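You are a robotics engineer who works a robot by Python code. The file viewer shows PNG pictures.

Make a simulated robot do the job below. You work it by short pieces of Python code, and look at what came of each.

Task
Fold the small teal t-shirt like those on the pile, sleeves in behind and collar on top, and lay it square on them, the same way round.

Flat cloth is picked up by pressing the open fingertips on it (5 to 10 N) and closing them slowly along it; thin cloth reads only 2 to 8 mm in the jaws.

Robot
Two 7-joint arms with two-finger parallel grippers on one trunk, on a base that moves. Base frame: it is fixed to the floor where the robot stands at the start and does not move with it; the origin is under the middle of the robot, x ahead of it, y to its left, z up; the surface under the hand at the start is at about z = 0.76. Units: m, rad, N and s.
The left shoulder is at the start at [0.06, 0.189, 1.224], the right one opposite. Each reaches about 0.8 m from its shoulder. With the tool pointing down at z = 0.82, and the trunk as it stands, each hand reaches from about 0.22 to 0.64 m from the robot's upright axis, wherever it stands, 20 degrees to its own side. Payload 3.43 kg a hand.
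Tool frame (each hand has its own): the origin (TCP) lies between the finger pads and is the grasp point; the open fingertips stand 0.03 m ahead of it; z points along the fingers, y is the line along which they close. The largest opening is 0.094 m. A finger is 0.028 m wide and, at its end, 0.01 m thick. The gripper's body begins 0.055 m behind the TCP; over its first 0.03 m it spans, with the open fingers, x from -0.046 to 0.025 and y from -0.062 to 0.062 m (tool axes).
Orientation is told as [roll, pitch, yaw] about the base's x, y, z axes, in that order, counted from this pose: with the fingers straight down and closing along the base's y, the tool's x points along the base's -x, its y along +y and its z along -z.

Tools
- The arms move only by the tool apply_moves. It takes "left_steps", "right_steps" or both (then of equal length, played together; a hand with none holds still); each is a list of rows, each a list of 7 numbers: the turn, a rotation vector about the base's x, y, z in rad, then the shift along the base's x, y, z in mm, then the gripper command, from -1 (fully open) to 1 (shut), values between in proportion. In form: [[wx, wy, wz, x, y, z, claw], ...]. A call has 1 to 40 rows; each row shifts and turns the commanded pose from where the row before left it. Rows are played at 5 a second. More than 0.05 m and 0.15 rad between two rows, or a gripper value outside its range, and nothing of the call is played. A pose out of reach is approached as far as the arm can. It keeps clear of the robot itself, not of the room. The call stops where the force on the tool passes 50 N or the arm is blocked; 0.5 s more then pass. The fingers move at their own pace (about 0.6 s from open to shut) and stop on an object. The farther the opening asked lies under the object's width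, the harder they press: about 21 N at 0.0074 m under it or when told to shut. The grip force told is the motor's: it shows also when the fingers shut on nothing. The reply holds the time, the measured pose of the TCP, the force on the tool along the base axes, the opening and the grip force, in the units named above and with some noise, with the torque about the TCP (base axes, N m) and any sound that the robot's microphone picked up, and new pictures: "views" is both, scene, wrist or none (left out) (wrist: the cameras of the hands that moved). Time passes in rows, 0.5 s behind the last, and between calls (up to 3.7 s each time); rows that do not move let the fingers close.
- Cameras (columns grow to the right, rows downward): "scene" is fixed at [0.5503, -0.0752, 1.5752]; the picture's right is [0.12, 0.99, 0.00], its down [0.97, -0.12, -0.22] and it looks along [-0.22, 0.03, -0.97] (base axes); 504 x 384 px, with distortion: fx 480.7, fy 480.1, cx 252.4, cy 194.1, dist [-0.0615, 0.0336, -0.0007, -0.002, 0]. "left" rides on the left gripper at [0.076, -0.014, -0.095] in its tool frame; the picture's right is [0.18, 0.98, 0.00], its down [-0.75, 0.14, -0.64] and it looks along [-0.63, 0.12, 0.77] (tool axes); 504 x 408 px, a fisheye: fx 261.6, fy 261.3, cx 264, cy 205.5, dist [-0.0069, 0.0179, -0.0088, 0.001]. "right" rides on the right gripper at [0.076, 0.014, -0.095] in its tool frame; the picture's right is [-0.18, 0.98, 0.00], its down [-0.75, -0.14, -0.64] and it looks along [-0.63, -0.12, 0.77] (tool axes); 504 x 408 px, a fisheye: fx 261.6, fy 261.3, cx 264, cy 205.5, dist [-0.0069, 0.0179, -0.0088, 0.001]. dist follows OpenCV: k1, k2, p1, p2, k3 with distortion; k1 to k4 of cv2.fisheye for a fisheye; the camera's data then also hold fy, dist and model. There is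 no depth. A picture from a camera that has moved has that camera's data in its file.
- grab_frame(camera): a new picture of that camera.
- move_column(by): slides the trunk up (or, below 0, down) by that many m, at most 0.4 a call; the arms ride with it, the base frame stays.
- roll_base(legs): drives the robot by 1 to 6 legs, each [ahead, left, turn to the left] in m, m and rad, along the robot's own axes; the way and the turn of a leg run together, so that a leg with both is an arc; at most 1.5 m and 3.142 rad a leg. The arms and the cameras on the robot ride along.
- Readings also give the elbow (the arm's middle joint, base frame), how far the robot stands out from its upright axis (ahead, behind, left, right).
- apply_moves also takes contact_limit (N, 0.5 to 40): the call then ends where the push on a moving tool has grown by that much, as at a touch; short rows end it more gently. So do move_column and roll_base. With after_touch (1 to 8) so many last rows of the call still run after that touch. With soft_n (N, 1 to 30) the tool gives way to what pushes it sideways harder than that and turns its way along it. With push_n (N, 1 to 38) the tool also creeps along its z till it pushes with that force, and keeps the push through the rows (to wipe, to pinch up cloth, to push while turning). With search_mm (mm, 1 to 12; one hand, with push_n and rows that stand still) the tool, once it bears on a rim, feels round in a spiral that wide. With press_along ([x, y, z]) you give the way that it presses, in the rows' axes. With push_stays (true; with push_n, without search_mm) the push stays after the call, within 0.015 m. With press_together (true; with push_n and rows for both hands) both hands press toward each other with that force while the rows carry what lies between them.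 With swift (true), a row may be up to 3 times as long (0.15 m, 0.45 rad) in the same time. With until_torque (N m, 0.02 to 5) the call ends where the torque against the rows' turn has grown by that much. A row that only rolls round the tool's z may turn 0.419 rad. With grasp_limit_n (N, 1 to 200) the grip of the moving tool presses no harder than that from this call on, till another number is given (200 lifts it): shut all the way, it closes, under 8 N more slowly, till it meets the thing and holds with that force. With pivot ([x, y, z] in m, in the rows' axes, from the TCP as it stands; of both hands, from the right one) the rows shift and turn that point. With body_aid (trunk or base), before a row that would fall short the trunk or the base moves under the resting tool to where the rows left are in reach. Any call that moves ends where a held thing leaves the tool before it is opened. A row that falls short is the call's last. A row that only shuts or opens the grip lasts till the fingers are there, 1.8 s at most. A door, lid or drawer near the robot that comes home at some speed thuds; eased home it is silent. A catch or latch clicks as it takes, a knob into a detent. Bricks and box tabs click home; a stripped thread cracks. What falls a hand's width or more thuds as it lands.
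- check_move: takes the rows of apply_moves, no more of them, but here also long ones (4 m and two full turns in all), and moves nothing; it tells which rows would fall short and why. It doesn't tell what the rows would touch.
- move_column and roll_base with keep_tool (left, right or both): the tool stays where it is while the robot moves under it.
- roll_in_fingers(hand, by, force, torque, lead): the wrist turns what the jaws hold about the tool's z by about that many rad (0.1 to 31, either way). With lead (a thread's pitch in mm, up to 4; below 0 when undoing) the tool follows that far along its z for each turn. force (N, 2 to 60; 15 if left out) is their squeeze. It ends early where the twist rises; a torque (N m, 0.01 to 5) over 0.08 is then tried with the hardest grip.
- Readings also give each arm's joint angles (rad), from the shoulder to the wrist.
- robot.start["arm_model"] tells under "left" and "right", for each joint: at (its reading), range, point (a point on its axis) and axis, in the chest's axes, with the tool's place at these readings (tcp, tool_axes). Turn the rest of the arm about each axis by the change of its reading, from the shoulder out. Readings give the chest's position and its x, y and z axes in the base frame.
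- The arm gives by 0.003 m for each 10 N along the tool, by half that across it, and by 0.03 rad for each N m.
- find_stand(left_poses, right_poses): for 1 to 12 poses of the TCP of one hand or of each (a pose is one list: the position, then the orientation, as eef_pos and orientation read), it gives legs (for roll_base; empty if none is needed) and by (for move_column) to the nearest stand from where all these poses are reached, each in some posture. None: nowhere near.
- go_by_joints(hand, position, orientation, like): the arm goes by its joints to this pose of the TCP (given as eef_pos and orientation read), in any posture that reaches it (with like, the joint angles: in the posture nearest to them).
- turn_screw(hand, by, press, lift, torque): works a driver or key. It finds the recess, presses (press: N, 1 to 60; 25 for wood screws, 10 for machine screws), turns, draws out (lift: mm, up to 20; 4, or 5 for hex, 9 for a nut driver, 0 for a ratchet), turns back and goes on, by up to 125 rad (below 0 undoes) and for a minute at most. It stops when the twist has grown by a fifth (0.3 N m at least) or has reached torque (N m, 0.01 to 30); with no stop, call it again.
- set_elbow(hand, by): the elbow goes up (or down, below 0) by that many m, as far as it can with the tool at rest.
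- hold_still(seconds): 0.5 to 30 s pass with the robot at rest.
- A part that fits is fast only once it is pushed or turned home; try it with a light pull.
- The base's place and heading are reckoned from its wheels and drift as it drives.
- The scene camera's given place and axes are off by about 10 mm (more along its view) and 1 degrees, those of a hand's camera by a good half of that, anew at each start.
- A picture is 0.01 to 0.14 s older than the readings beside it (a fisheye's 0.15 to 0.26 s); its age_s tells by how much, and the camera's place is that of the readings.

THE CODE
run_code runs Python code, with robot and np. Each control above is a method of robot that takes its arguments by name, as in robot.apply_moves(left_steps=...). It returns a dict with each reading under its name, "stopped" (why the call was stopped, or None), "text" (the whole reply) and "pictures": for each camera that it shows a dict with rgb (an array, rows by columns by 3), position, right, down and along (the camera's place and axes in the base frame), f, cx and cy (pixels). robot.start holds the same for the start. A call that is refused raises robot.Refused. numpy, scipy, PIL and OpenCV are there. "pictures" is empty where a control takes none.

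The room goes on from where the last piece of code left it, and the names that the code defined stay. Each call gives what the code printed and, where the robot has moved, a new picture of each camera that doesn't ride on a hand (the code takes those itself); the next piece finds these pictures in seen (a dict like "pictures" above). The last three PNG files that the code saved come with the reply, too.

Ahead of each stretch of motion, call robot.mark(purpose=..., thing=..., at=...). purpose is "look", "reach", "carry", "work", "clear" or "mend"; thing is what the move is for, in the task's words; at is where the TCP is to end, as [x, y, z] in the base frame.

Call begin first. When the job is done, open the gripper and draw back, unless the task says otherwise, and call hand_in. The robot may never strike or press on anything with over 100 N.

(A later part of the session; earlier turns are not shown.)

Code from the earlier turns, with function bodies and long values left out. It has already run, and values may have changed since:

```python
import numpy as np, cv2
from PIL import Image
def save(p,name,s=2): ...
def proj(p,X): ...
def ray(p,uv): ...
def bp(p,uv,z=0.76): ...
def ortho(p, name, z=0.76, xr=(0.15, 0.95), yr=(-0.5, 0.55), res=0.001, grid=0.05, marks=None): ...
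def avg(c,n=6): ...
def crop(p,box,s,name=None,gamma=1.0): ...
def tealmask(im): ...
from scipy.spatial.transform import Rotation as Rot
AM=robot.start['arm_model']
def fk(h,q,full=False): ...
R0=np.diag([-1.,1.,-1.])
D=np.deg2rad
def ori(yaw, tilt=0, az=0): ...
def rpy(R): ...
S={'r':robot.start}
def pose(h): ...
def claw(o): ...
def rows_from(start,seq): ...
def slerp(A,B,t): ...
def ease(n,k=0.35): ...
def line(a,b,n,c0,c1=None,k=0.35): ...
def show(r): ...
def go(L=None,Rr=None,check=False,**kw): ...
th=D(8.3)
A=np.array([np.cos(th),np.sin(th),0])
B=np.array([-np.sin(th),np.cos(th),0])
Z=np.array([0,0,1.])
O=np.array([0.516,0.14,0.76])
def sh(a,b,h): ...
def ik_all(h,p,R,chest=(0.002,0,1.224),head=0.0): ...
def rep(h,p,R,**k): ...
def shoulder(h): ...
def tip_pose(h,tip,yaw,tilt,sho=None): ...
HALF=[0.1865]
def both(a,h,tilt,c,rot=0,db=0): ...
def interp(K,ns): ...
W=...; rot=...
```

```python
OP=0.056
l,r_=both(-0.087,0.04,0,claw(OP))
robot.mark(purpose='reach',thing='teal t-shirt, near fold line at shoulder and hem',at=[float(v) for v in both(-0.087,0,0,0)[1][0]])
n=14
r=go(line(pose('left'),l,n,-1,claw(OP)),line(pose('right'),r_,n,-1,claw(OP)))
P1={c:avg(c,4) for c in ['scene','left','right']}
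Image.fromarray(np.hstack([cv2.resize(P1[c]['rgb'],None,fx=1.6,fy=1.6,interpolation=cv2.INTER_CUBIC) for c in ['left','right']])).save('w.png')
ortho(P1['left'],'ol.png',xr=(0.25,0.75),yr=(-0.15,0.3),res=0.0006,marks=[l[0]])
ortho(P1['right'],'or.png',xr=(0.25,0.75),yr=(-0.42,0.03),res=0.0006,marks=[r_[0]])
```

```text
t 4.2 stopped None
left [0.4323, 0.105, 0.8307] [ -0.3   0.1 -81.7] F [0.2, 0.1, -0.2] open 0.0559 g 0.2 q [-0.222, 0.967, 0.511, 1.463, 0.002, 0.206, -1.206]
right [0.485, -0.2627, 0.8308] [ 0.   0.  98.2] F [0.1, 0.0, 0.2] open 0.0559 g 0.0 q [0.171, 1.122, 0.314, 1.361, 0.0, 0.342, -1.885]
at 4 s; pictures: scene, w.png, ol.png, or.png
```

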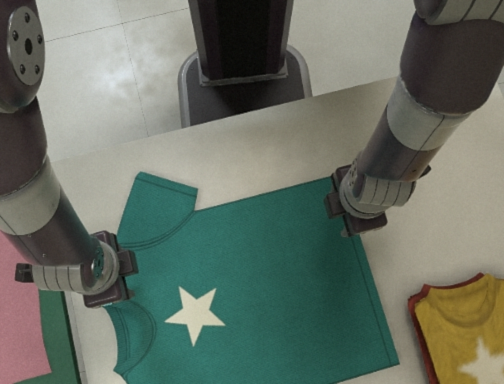

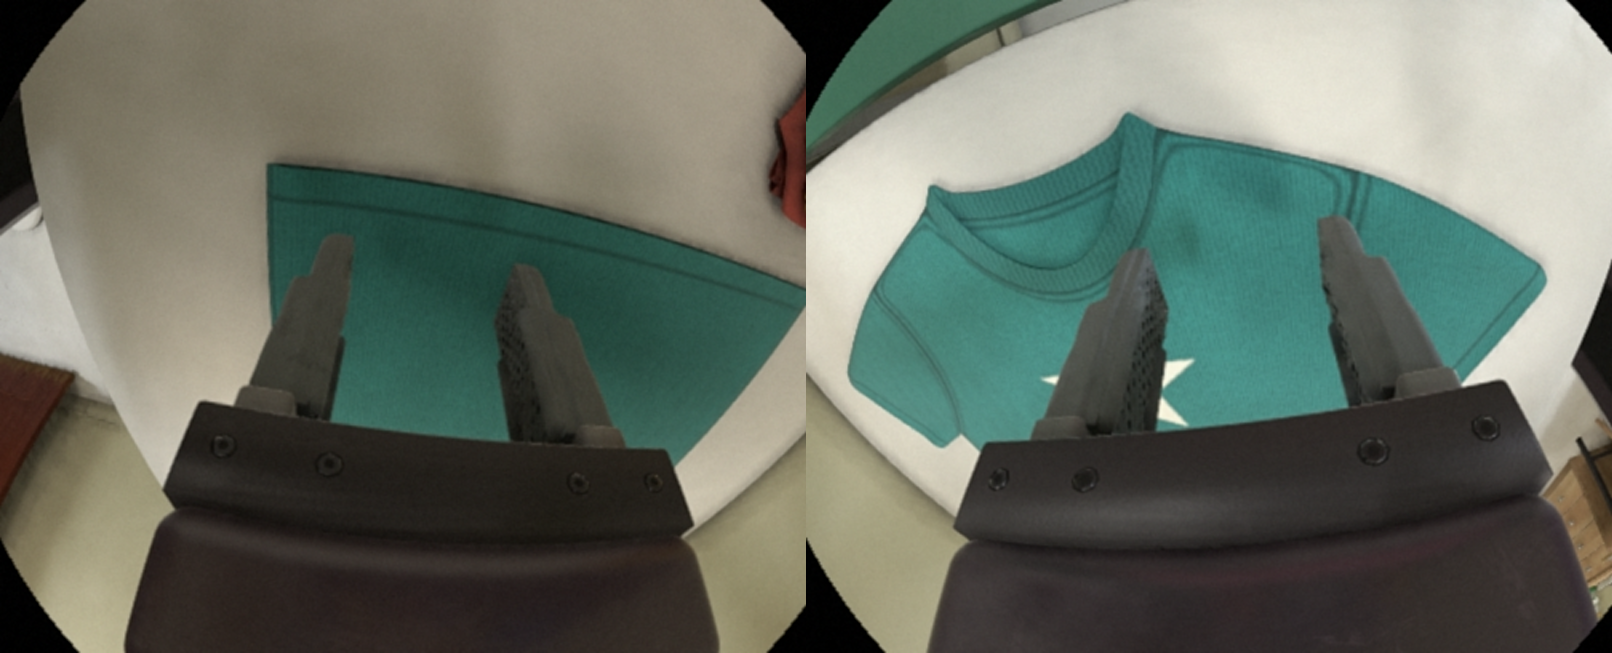

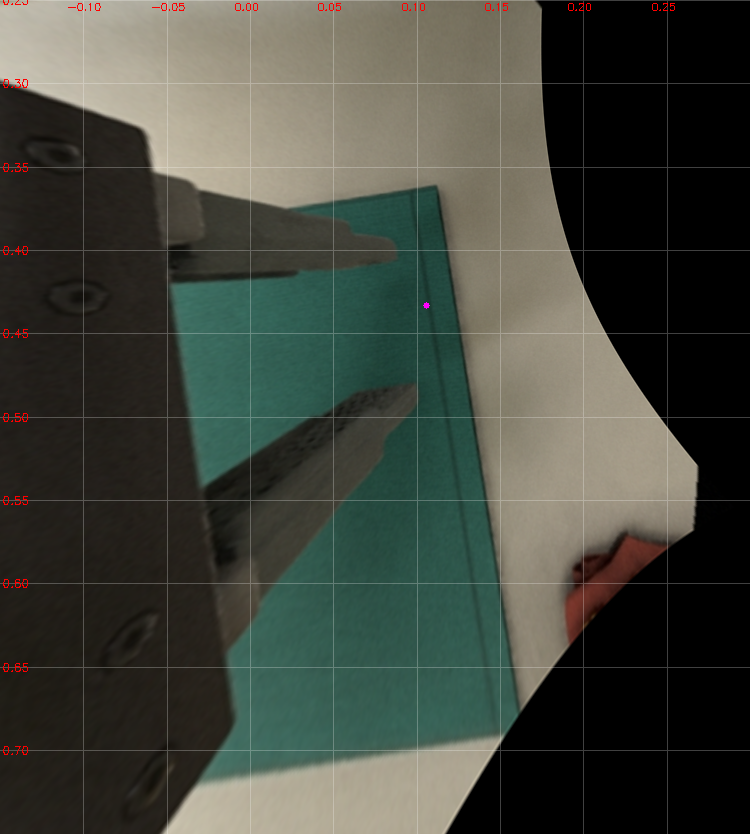

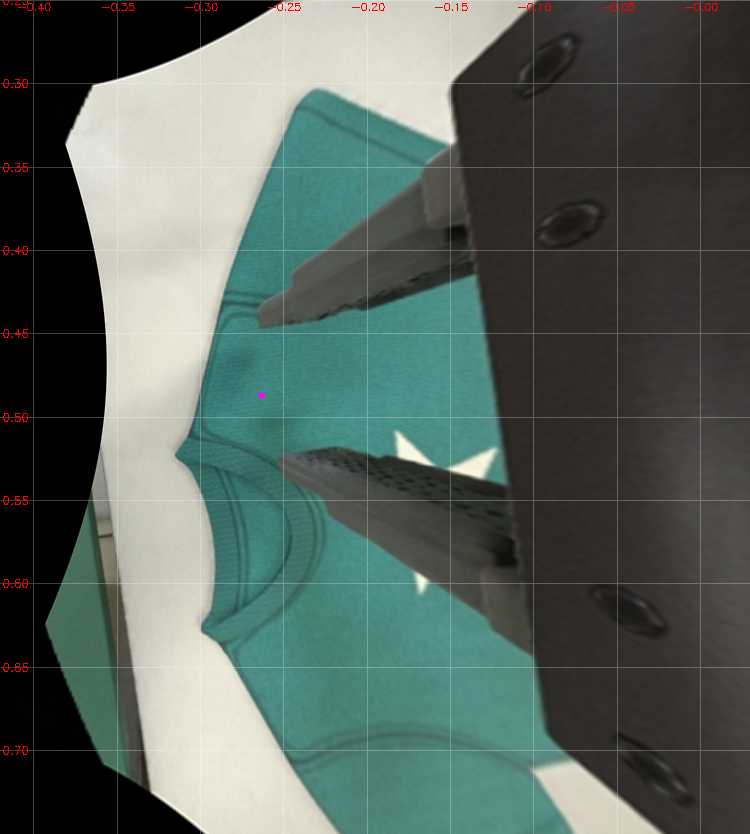

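```python
def overlay(p,h,box,s,gamma=0.7):
    im=np.array(crop(p,box,s,None,gamma)); t,R=pose(h); o=S['r'][h+'_opening']
    for sy in [-1,1]:
        for (x,dy) in [(0.014,0),(0.014,0.01),(-0.014,0)]:
            u=proj(p,t+R@np.array([x,sy*(o/2+dy),0.03]))
            cv2.circle(im,(int((u[0]+0.5-box[0])*s),int((u[1]+0.5-box[1])*s)),3,(255,0,0),-1)
    return im
Image.fromarray(overlay(P1['left'],'left',(150,80,400,220),5)).save('a.png')
Image.fromarray(overlay(P1['right'],'right',(60,55,380,215),4)).save('b.png')
```

```text
at 4 s; pictures: a.png, b.png
```

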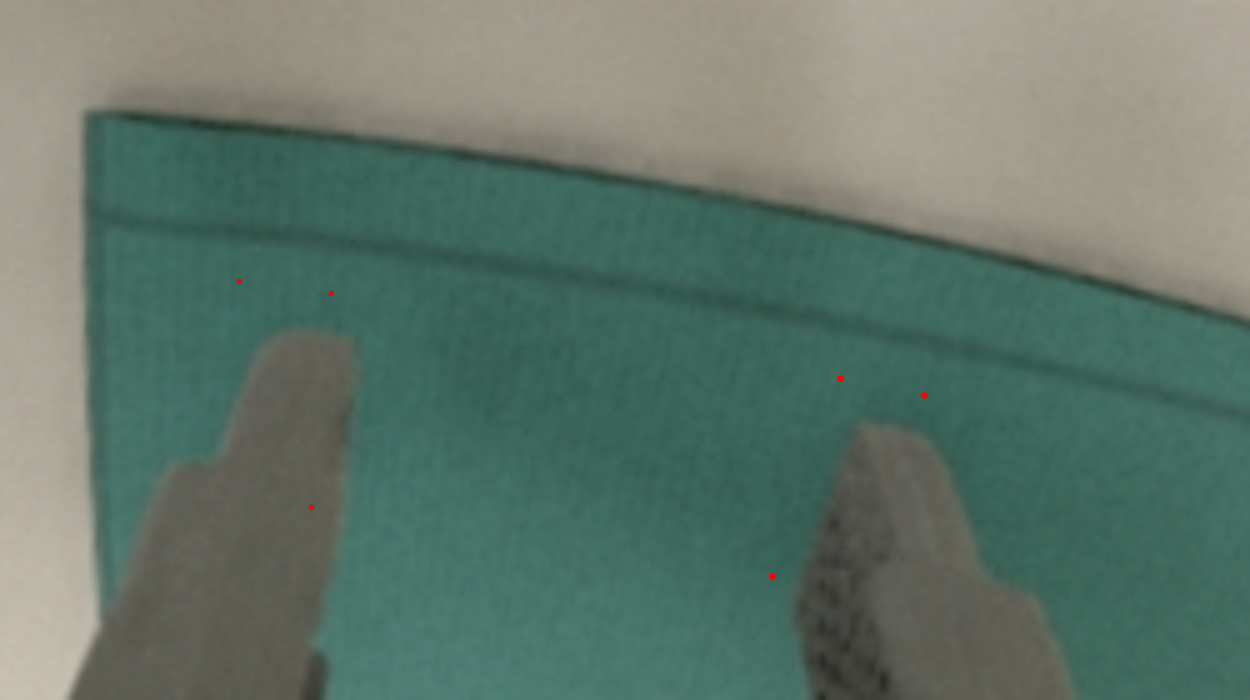

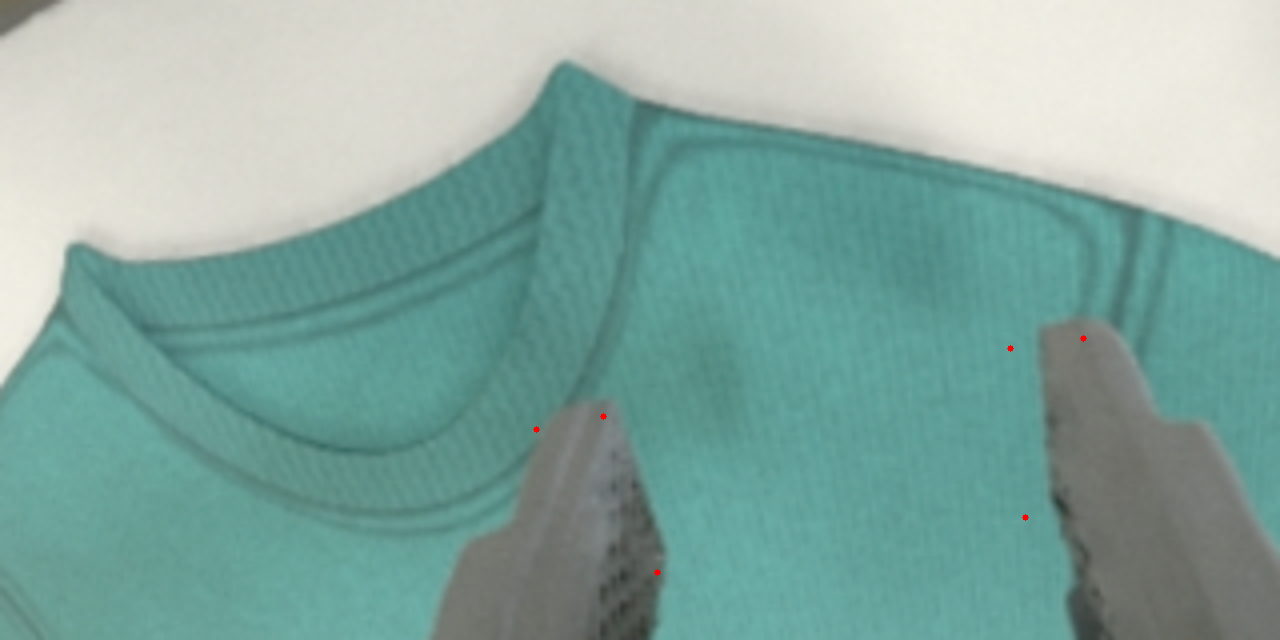

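```python
pl=pose('left'); pr=pose('right')
l=(np.array([*(pl[0]+A*0.006+B*0.003)[:2],0.799]),ori(8.3-90)); r_=(np.array([*(pr[0]-A*0.004-B*0.005)[:2],0.799]),ori(8.3+90))
c=claw(OP)
r=go(line(pl,l,4,c),line(pr,r_,4,c))
rows=[[0,0,0,0,0,0,c]]*6
r=robot.apply_moves(left_steps=rows,right_steps=rows,push_n=8); S['r']={**S['r'],**r}; show(r); print(r['text'])
```

```text
t 5.5 stopped None
left [0.4376, 0.1096, 0.7985] [  0.    0.  -81.7] F [0.2, -0.1, 0.0] open 0.0559 g 0.1 q [-0.208, 1.075, 0.504, 1.372, -0.003, 0.187, -1.215]
right [0.4826, -0.2686, 0.7992] [ 0.1  0.  98.2] F [0.0, -0.1, -0.2] open 0.0559 g 0.0 q [0.187, 1.215, 0.314, 1.288, 0.0, 0.321, -1.901]
t 7.0 stopped None
left [0.4374, 0.1091, 0.7935] [  0.2   0.  -81.7] F [0.0, 1.6, 8.4] open 0.0559 g 0.0 q [-0.208, 1.098, 0.501, 1.353, -0.003, 0.187, -1.213]
right [0.4818, -0.2685, 0.7884] [ 0.   0.  98.2] F [-1.7, -1.7, 10.3] open 0.0559 g 0.0 q [0.187, 1.257, 0.309, 1.253, -0.002, 0.323, -1.899]
time_s: 7.0
left_eef_pos: [0.4374, 0.1091, 0.7935]
left_orientation: [0.004, 0.0, -1.426]
left_force: [0.0, 1.6, 8.4]
left_mean force: [-0.2, 0.13, 4.37]
left_torque: [0.05, 0.07, 0.0]
left_opening: 0.0559
left_grasp_force: 0.0
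left_joint angles: [-0.208, 1.098, 0.501, 1.353, -0.003, 0.187, -1.213]
left_elbow: [0.3529, 0.1271, 1.2579]
right_eef_pos: [0.4818, -0.2685, 0.7884]
right_orientation: [0.0, 0.0, 1.714]
right_force: [-1.7, -1.7, 10.3]
right_mean force: [-0.17, -0.24, 2.45]
right_torque: [-0.02, 0.1, 0.03]
right_opening: 0.0559
right_grasp_force: 0.0
right_joint angles: [0.187, 1.257, 0.309, 1.253, -0.002, 0.323, -1.899]
right_elbow: [0.365, -0.2461, 1.24]
left joints allow a turn about the tool's z of: [1.745, -4.189]
right joints allow a turn about the tool's z of: [4.887, -1.047]
trunk travel left (down, up): [-0.796, 0.194]
robot x, y, heading: [0.0021, -0.0024, 0.004]
stands out: [0.54, 0.23, 0.27, 0.37]
chest position: [0.0006, -0.0004, 1.2243]
chest axes: [[1.0, -0.0002, -0.0006], [0.0002, 1.0, 0.0004], [0.0006, -0.0004, 1.0]]
at 7 s; pictures: scene
```

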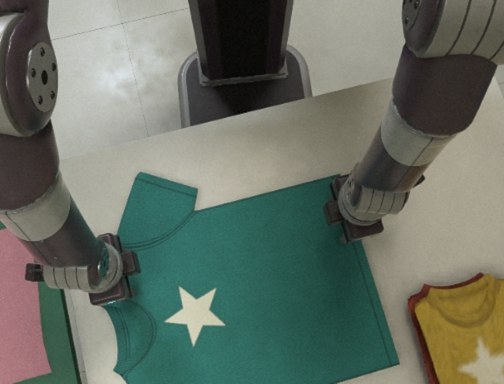

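```python
robot.mark(purpose='work',thing='pinch up the teal t-shirt along the near fold line',at=[float(v) for v in pose('right')[0]])
ZT={'left':pose('left')[0][2]-0.03,'right':pose('right')[0][2]-0.03}
rows=[[0,0,0,0,0,0,claw(o)] for o in np.linspace(OP,0,10)[1:]]+[[0,0,0,0,0,0,1]]
r=robot.apply_moves(left_steps=rows,right_steps=rows,push_n=8); S['r']={**S['r'],**r}; show(r)
def wr(name='w.png',n=3,g=0.8):
    Q={c:avg(c,n) for c in ['left','right']}
    Image.fromarray(np.hstack([cv2.resize((255*(Q[c]['rgb']/255.)**g).astype(np.uint8),None,fx=1.6,fy=1.6,interpolation=cv2.INTER_CUBIC) for c in ['left','right']])).save(name)
    return Q
P2=wr()
```

```text
t 14.1 stopped None
left [0.4384, 0.1093, 0.7934] [  0.4  -0.2 -81.9] F [0.4, 0.8, 8.1] open 0.007 g 2.8 q [-0.208, 1.094, 0.503, 1.356, 0.003, 0.182, -1.227]
right [0.4825, -0.2689, 0.7885] [-0.1 -0.3 98.4] F [0.2, 0.4, 7.4] open 0.007 g 2.7 q [0.19, 1.255, 0.311, 1.253, 0.017, 0.323, -1.923]
at 14 s; pictures: scene, w.png
```

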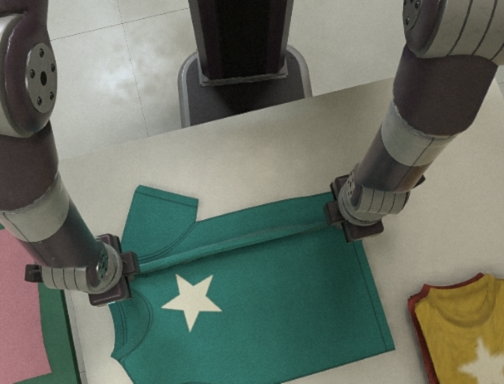

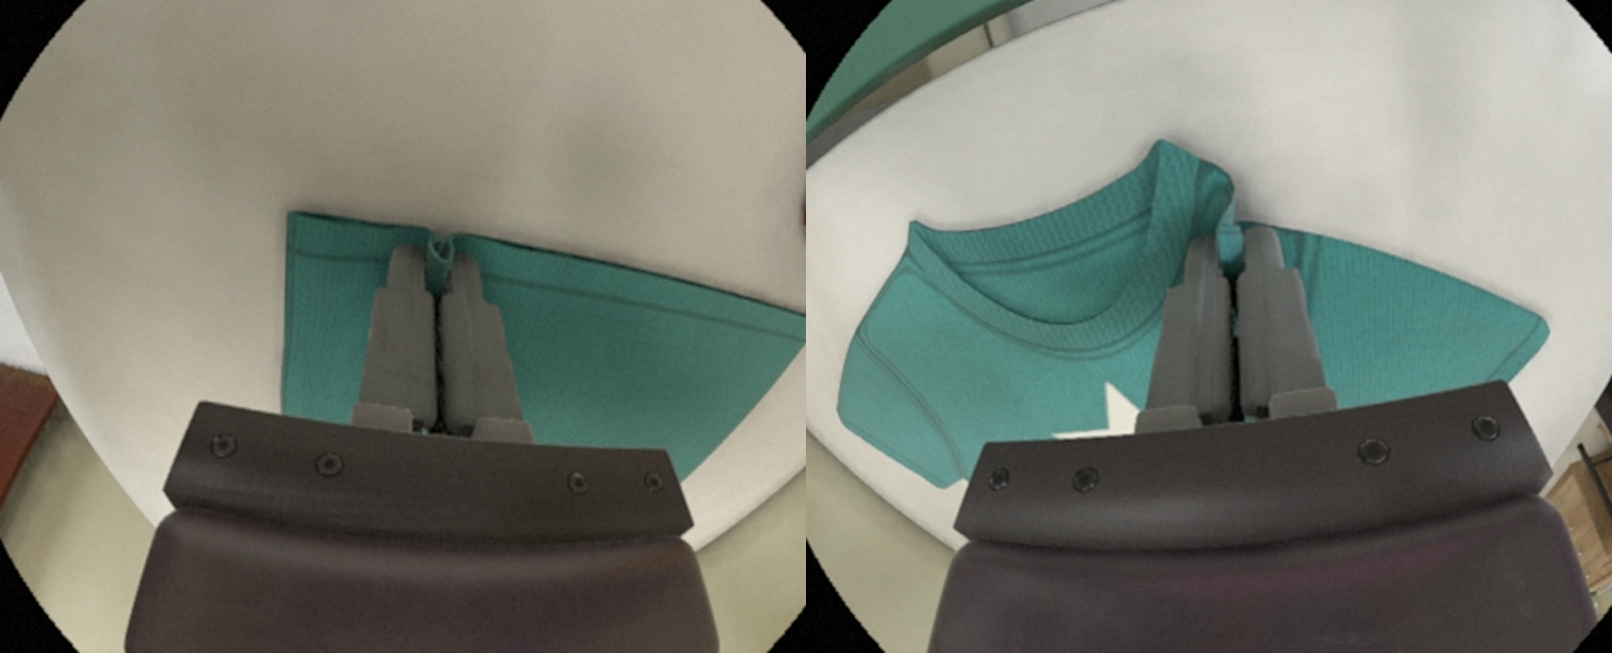

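```python
a=np.array(crop(P2['left'],(220,115,330,205),7,None,0.6)); b=np.array(crop(P2['right'],(200,80,310,170),7,None,0.8))
Image.fromarray(np.hstack([a,b])).save('a.png')
r=robot.grab_frame(camera='scene'); print(r['text'])
ortho(avg('scene'),'os.png',xr=(0.2,0.75),yr=(-0.45,0.4),res=0.0008)
```

```text
taken
at 14 s; pictures: a.png, os.png
```

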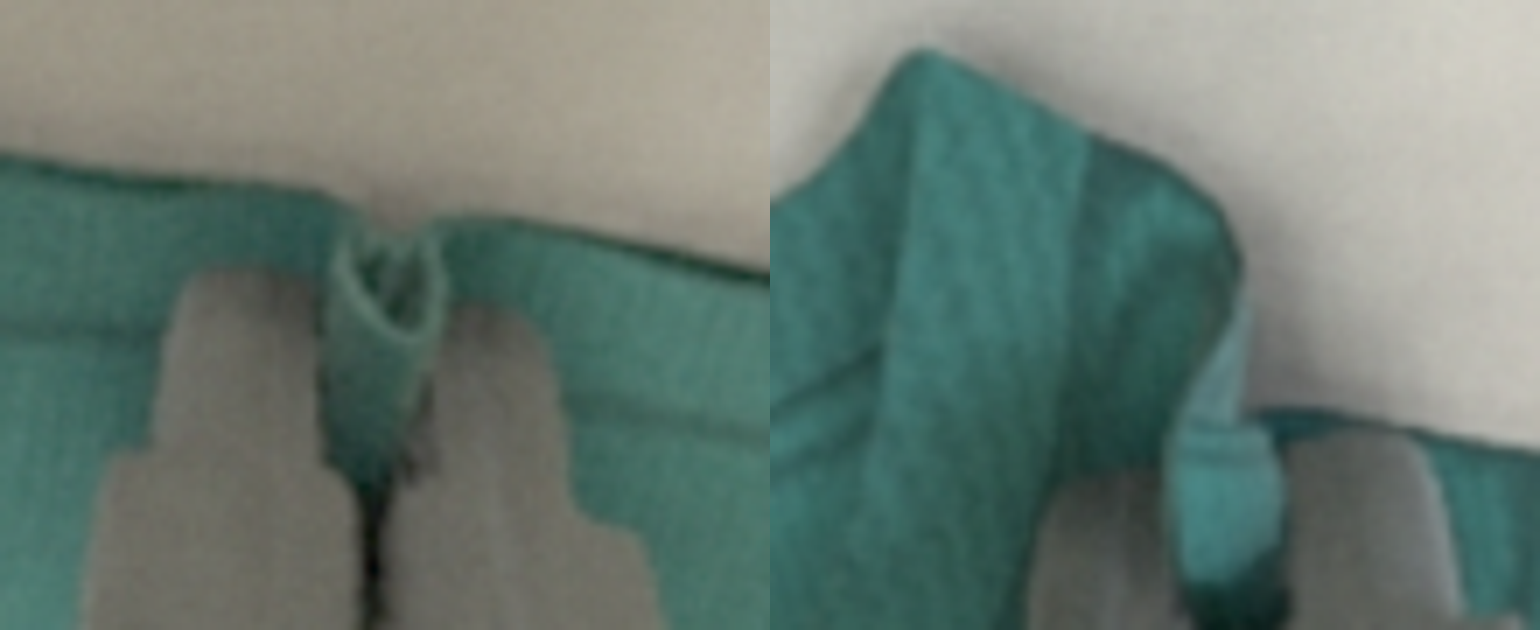

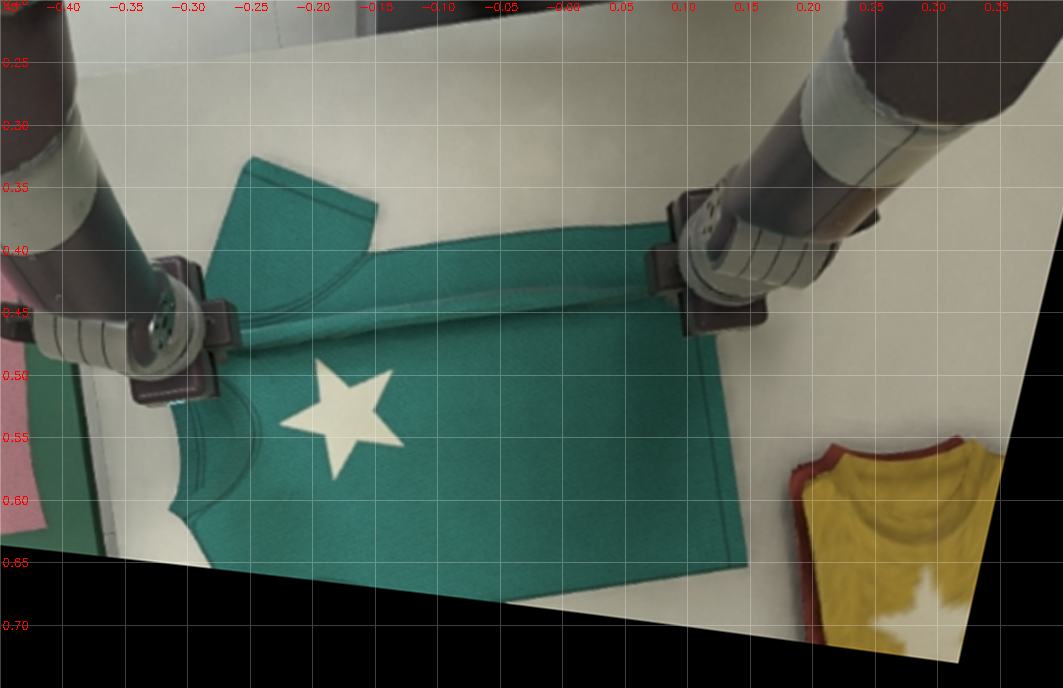

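```python
pl=pose('left'); pr=pose('right')
d=pl[0]-pr[0]; SEP=np.hypot(d[0],d[1]); AZ0=np.rad2deg(np.arctan2(-d[0],d[1])); M0=(pl[0]+pr[0])[:2]/2
print(SEP,AZ0,M0)
def dirs(az): return np.array([np.cos(D(az)),np.sin(D(az)),0]),np.array([-np.sin(D(az)),np.cos(D(az)),0])
def pair(mx,my,h,az,tilt,sep,c=1):
    Av,Bv=dirs(az); m=np.array([mx,my,0.])
    return (tip_pose('left',m+Bv*sep/2+Z*(ZT['left']+h),az-90+1.5,tilt)+(c,),
            tip_pose('right',m-Bv*sep/2+Z*(ZT['right']+h),az+90+1.5,tilt)+(c,))
AZ=-11; Av,Bv=dirs(AZ); F=np.array([0.445,-0.075,0]); T=F-0.045*Av
n=16; W=[pair(*M0,0.003,AZ0,0,SEP)]
for t in ease(n,0.6):
    s=np.clip((t-0.15)/0.85,0,1); s=s*s*(3-2*s)
    m=M0+(T[:2]-M0)*s+np.array([0.02,0])*np.sin(np.pi*t)
    W.append(pair(*m,0.004+0.331*t,AZ0+(AZ-AZ0)*s,6*s,SEP+0.002*min(1,t*4)))
L=[w[0] for w in W]; Rr=[w[1] for w in W]
r=go(L,Rr,check=True)
if r['every row is in reach']:
    robot.mark(purpose='work',thing='lift the teal t-shirt by its fold line so that the side hangs behind',at=[float(v) for v in Rr[-1][0]])
    r=go(L,Rr); P3=wr()
```

```text
0.38076245875873843 6.6509375829633255 [ 0.46045 -0.0798 ]
every row is in reach
at 14 s; pictures: scene
```

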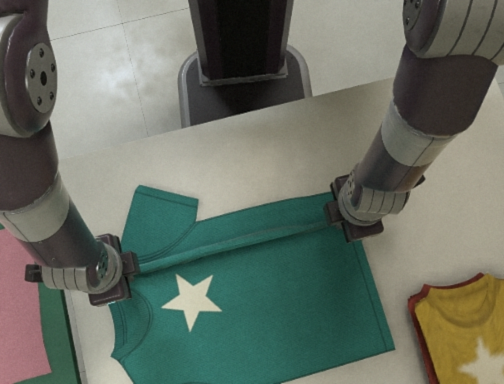

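```python
def ok(L=None,Rr=None): return go(L,Rr,check=True)['text'].strip().startswith('every row is in reach')
robot.mark(purpose='work',thing='lift the teal t-shirt by its fold line so that the side hangs behind',at=[float(v) for v in Rr[-1][0]])
r=go(L,Rr); P3=wr()
```

```text
t 18.0 stopped None
left [0.4334, 0.1218, 1.1249] [  5.6   0.1 -99.4] F [-0.1, -0.7, -0.4] open 0.0046 g 20.8 q [-0.18, 0.213, 0.319, 1.834, -0.005, 0.677, -1.552]
right [0.3612, -0.2531, 1.1194] [-5.9  0.7 80.7] F [0.3, 0.6, -0.6] open 0.0043 g 21.2 q [0.206, 0.058, 0.288, 2.155, -0.014, 0.536, -1.602]
at 18 s; pictures: scene, w.png
```

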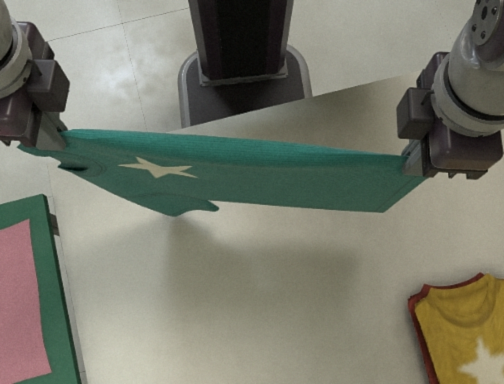

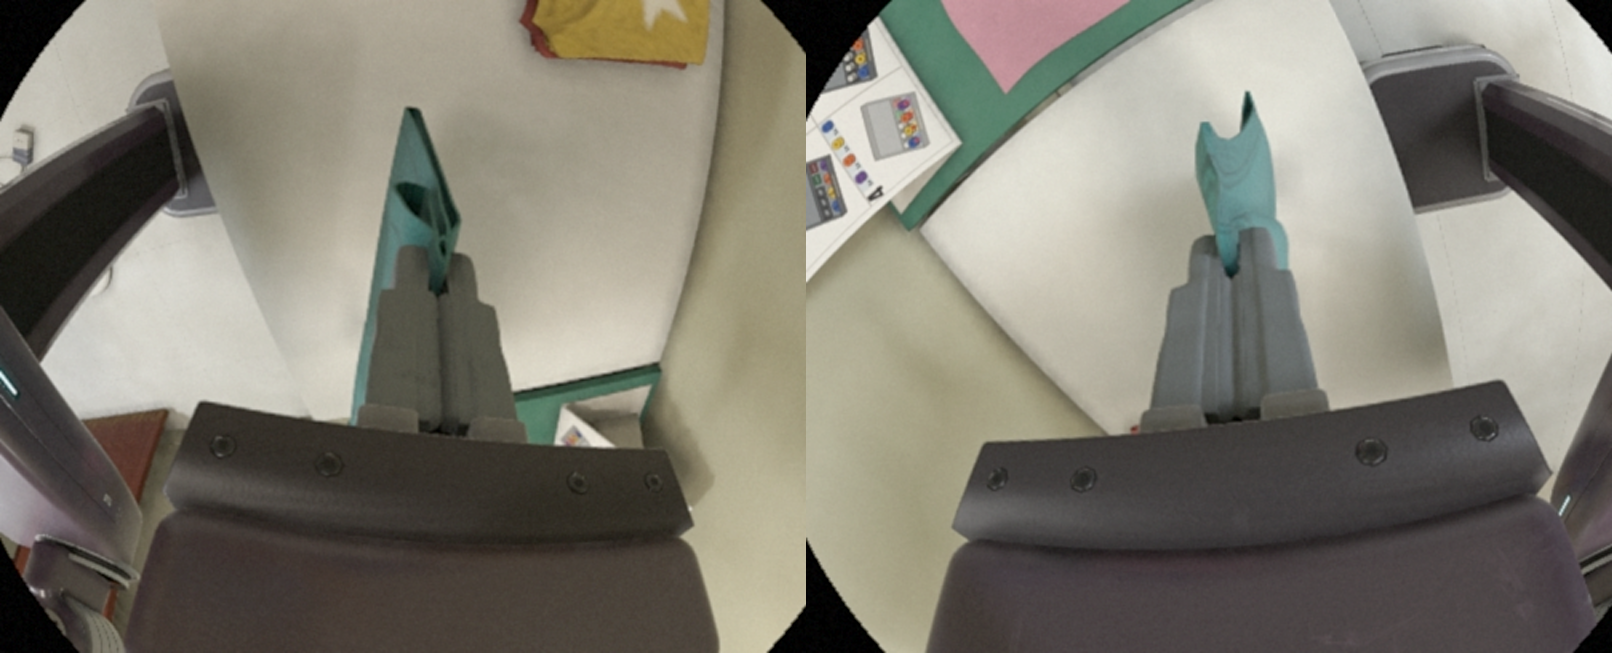

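```python
P3['scene']=avg('scene')
ortho(P3['left'],'ol.png',z=0.76,xr=(0.0,1.0),yr=(-0.5,0.5),res=0.001)
ortho(P3['right'],'or.png',z=0.76,xr=(0.0,1.0),yr=(-0.5,0.5),res=0.001)
crop(P3['scene'],(0,90,504,260),3,'a.png')
```

```text
at 19 s; pictures: ol.png, or.png, a.png
```

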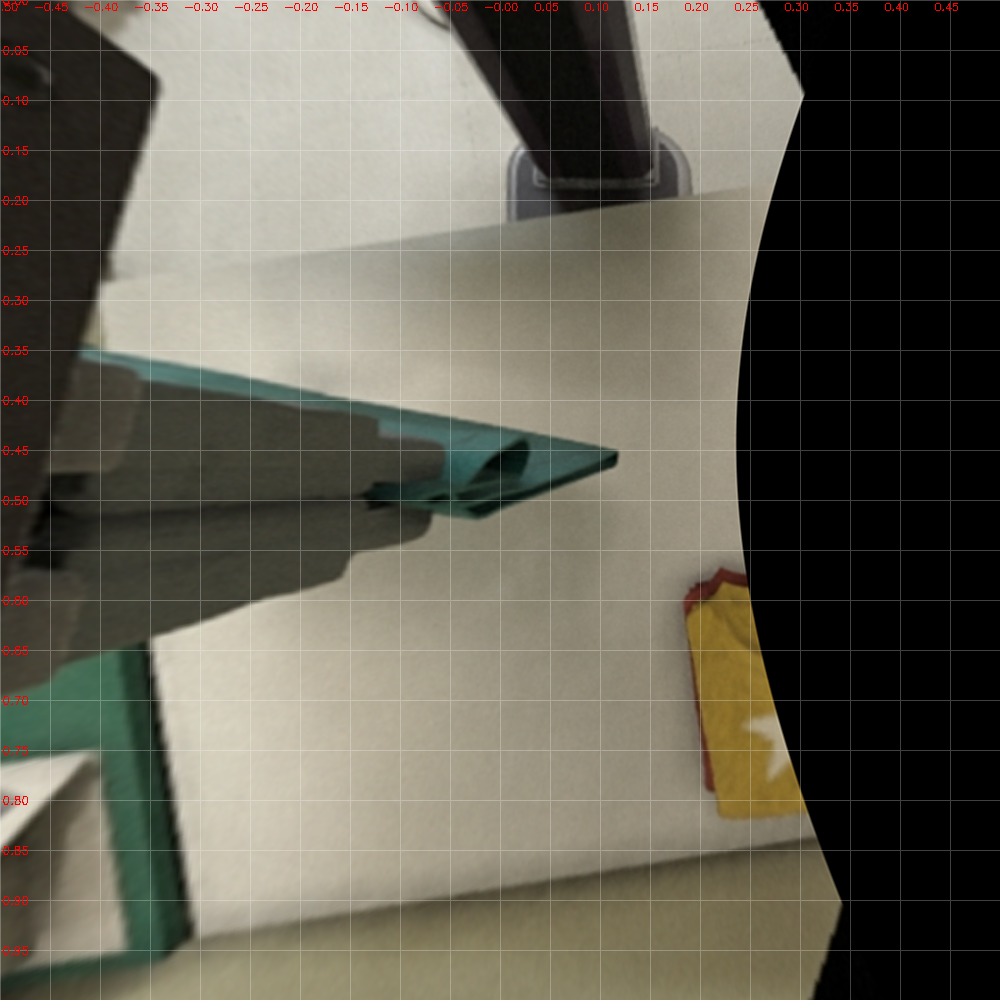

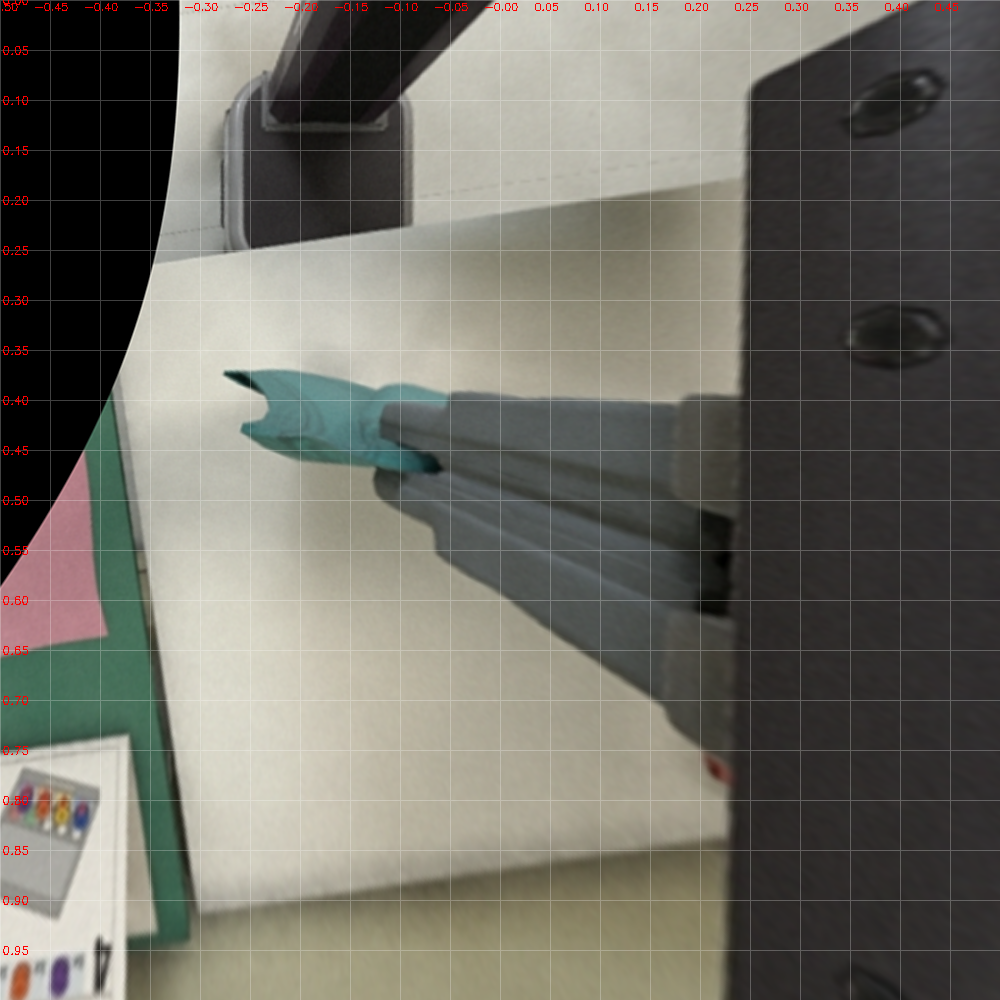

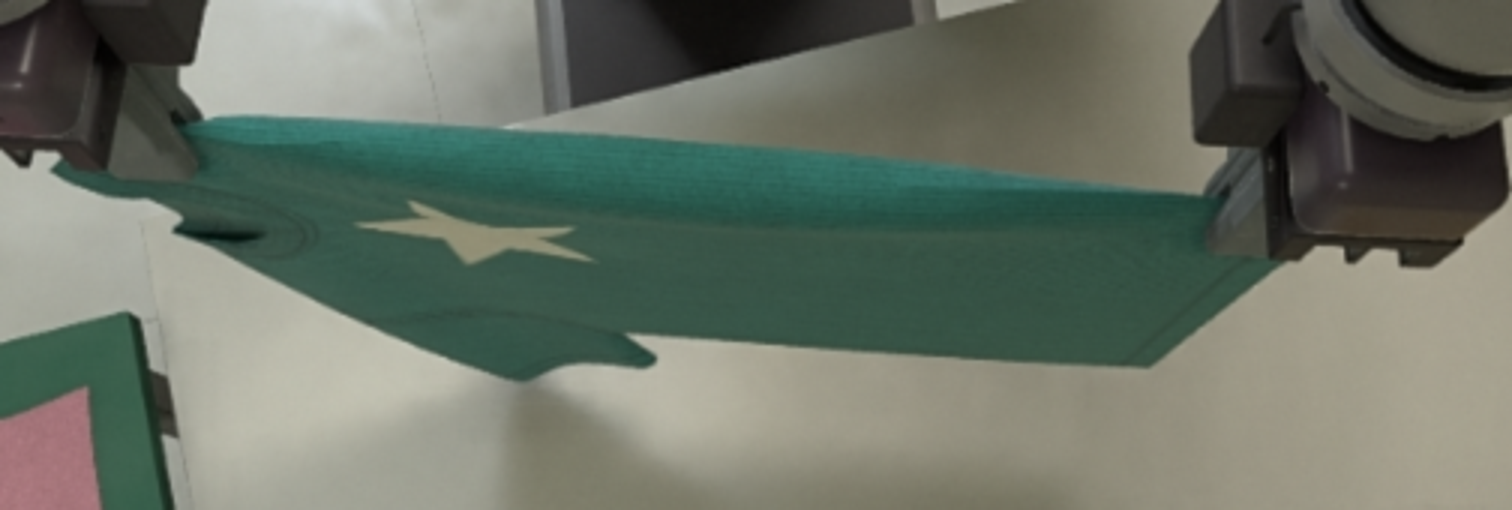

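```python
from scipy.interpolate import PchipInterpolator as PI
def curve(K,n,k=0.5):
    K=np.array(K,float); s=np.r_[0,np.cumsum(np.linalg.norm(np.diff(K[:,:2],axis=0),axis=1))]; s/=s[-1]
    return PI(s,K,axis=0)(ease(n,k))
SP=SEP+0.002
C=curve([(0,0.335,6),(0.035,0.327,8),(0.08,0.285,11),(0.215,0.142,18)],16)
W=[pair(*(T+Av*x)[:2],h,AZ,t,SP) for x,h,t in C]
L=[w[0] for w in W]; Rr=[w[1] for w in W]
if ok(L,Rr):
    robot.mark(purpose='work',thing='lay the far sleeve and side of the teal t-shirt down behind',at=[float(v) for v in Rr[-1][0]])
    r=go(L,Rr); P4=wr()
```

```text
every row is in reach
t 22.6 stopped None
left [0.639, 0.0819, 0.9343] [ 18.   -0.2 -99.3] F [-0.1, -0.1, 0.2] open 0.0046 g 21.3 q [-0.183, 1.115, 0.229, 1.004, -0.009, 0.478, -1.541]
right [0.5662, -0.2938, 0.929] [-17.7   0.3  80. ] F [-0.3, 0.9, -0.2] open 0.0043 g 20.9 q [0.206, 0.904, 0.323, 1.389, 0.021, 0.213, -1.623]
at 23 s; pictures: scene, w.png
```

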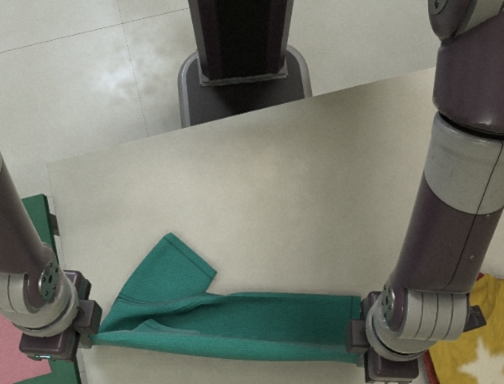

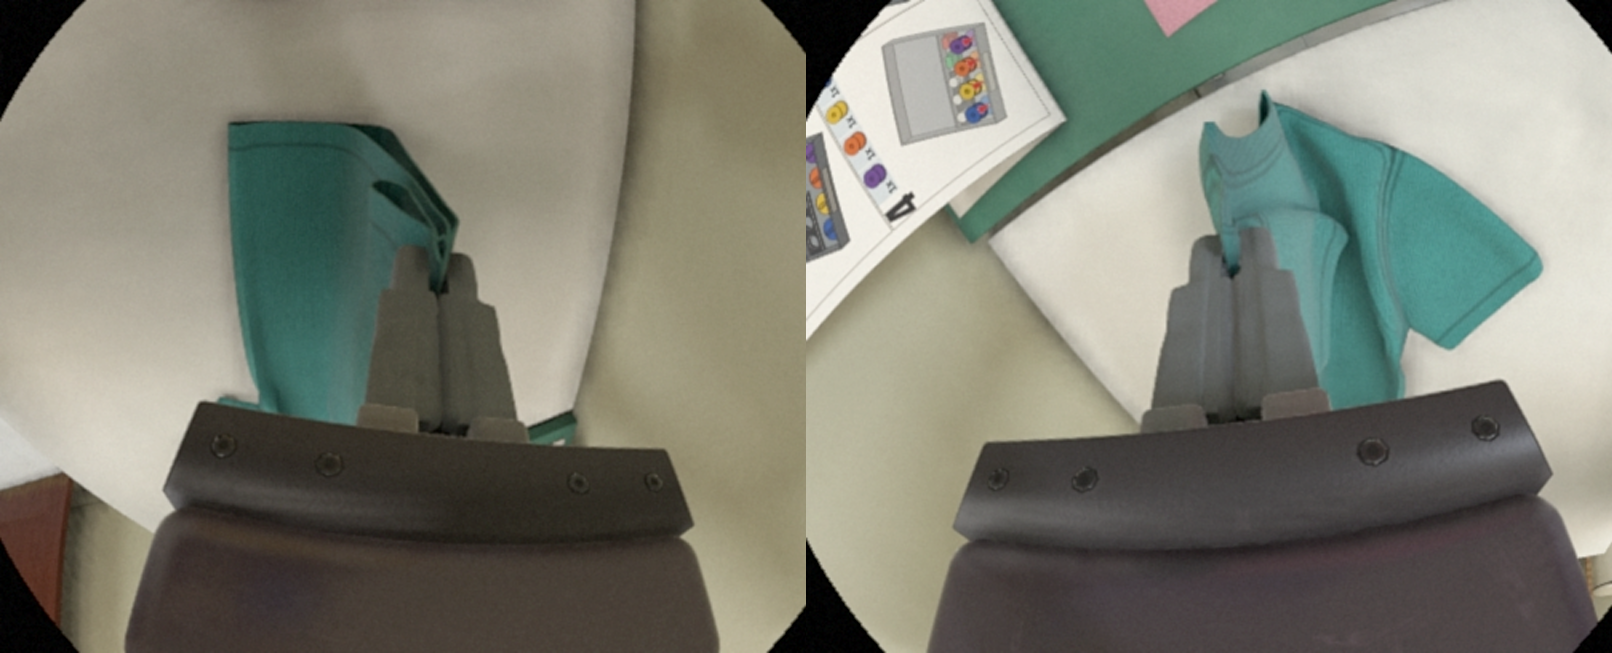

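```python
P4['scene']=avg('scene')
def ortho_f(p,name,org,az,z=0.763,ar=(-0.15,0.3),br=(-0.3,0.3),res=0.0006,grid=0.05,g=0.8):
    # picture in a turned frame: rows along az, columns to its left
    q=dict(p); Av_,Bv_=dirs(az); Rm=np.stack([Av_,Bv_,Z]); o=np.array([org[0],org[1],0.])
    q['position']=Rm@(p['position']-o)
    for k in ['right','down','along']: q[k]=Rm@p[k]
    q['rgb']=(255*(p['rgb']/255.)**g).astype(np.uint8)
    return ortho(q,name,z=z,xr=ar,yr=br,res=res,grid=grid)
for c in P4: ortho_f(P4[c],'o_'+c+'.png',T,AZ,ar=(-0.05,0.32))
```

```text
at 23 s; pictures: o_left.png, o_right.png, o_scene.png
```

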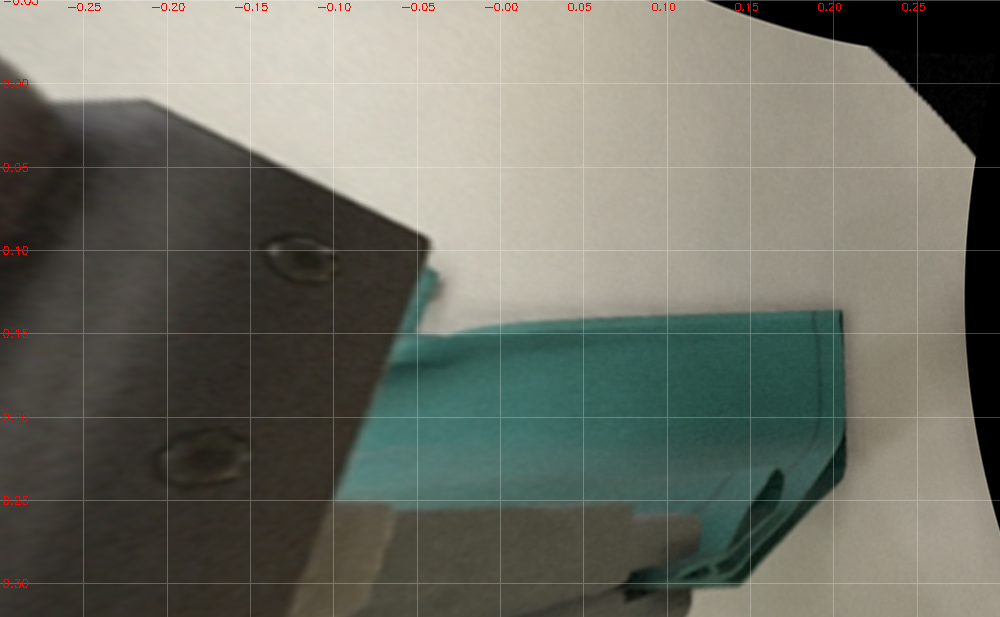

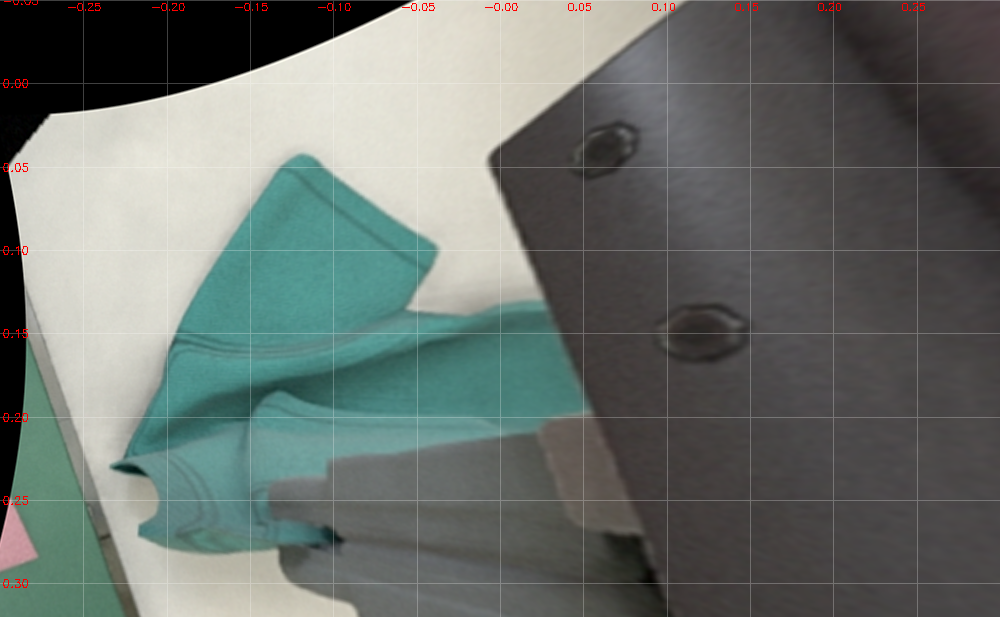

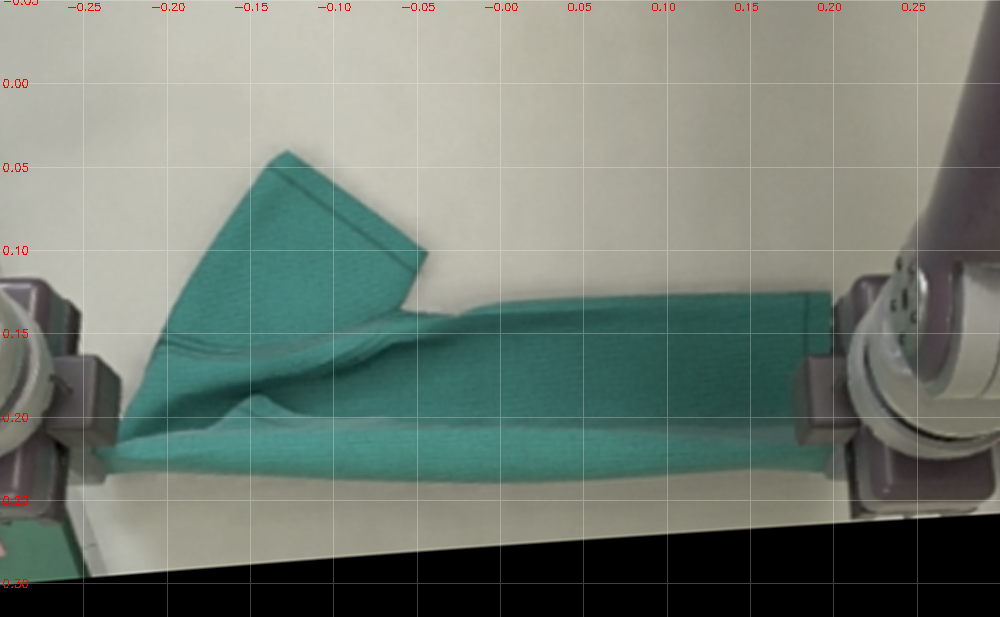

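```python
C=curve([(0.215,0.142,18),(0.197,0.143,21),(0.16,0.102,31),(0.126,0.062,39)],11)
W=[pair(*(T+Av*x)[:2],h,AZ,t,SP) for x,h,t in C]
L=[w[0] for w in W]; Rr=[w[1] for w in W]
if ok(L,Rr):
    robot.mark(purpose='work',thing='fold the front of the teal t-shirt over both sleeves',at=[float(v) for v in pair(*(T+Av*0.058)[:2],0.018,AZ,42,SP)[1][0]])
    r=go(L,Rr); P5=wr()
```

```text
every row is in reach
t 26.4 stopped None
left [0.5427, 0.1017, 0.8486] [ 39.1  -0.6 -99.8] F [-0.6, -0.4, 0.7] open 0.0046 g 20.7 q [-0.176, 0.827, 0.953, 1.136, -0.01, -0.461, -1.55]
right [0.4685, -0.2743, 0.8434] [-39.2   1.5  80.3] F [-0.2, 0.6, -0.3] open 0.0043 g 20.6 q [0.208, 0.979, 0.606, 1.702, -0.005, -0.831, -1.614]
at 26 s; pictures: scene, w.png
```

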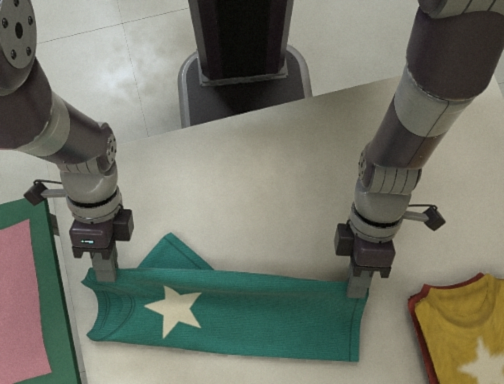

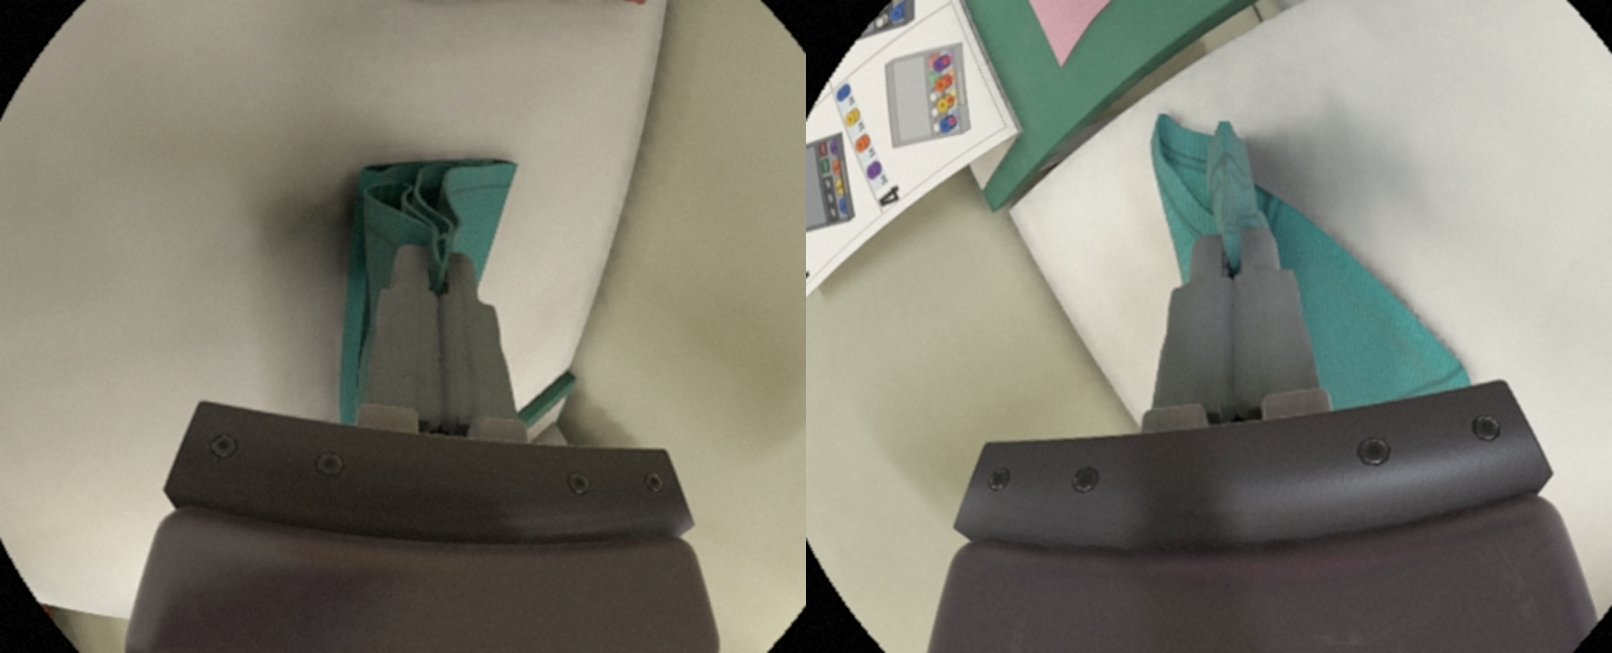

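```python
C=curve([(0.126,0.062,39),(0.112,0.046,41),(0.09,0.029,43),(0.060,0.019,43)],8)
W=[pair(*(T+Av*x)[:2],h,AZ,t,SP) for x,h,t in C]
L=[w[0] for w in W]; Rr=[w[1] for w in W]
if ok(L,Rr):
    r=go(L,Rr); P6=wr(); P6['scene']=avg('scene')
    ortho_f(P6['scene'],'o_scene.png',T,AZ,z=0.768,ar=(-0.05,0.32))
```

```text
every row is in reach
t 28.5 stopped None
left [0.4763, 0.1134, 0.8043] [ 43.1  -0.2 -99.8] F [-0.7, -0.1, 0.8] open 0.0046 g 21.4 q [-0.182, 0.892, 1.112, 1.164, 0.005, -0.778, -1.566]
right [0.4036, -0.2619, 0.7993] [-42.8   1.6  79.7] F [0.3, 0.3, -0.2] open 0.0043 g 20.9 q [0.208, 1.119, 0.756, 1.669, 0.002, -1.15, -1.613]
at 29 s; pictures: scene, w.png, o_scene.png
```

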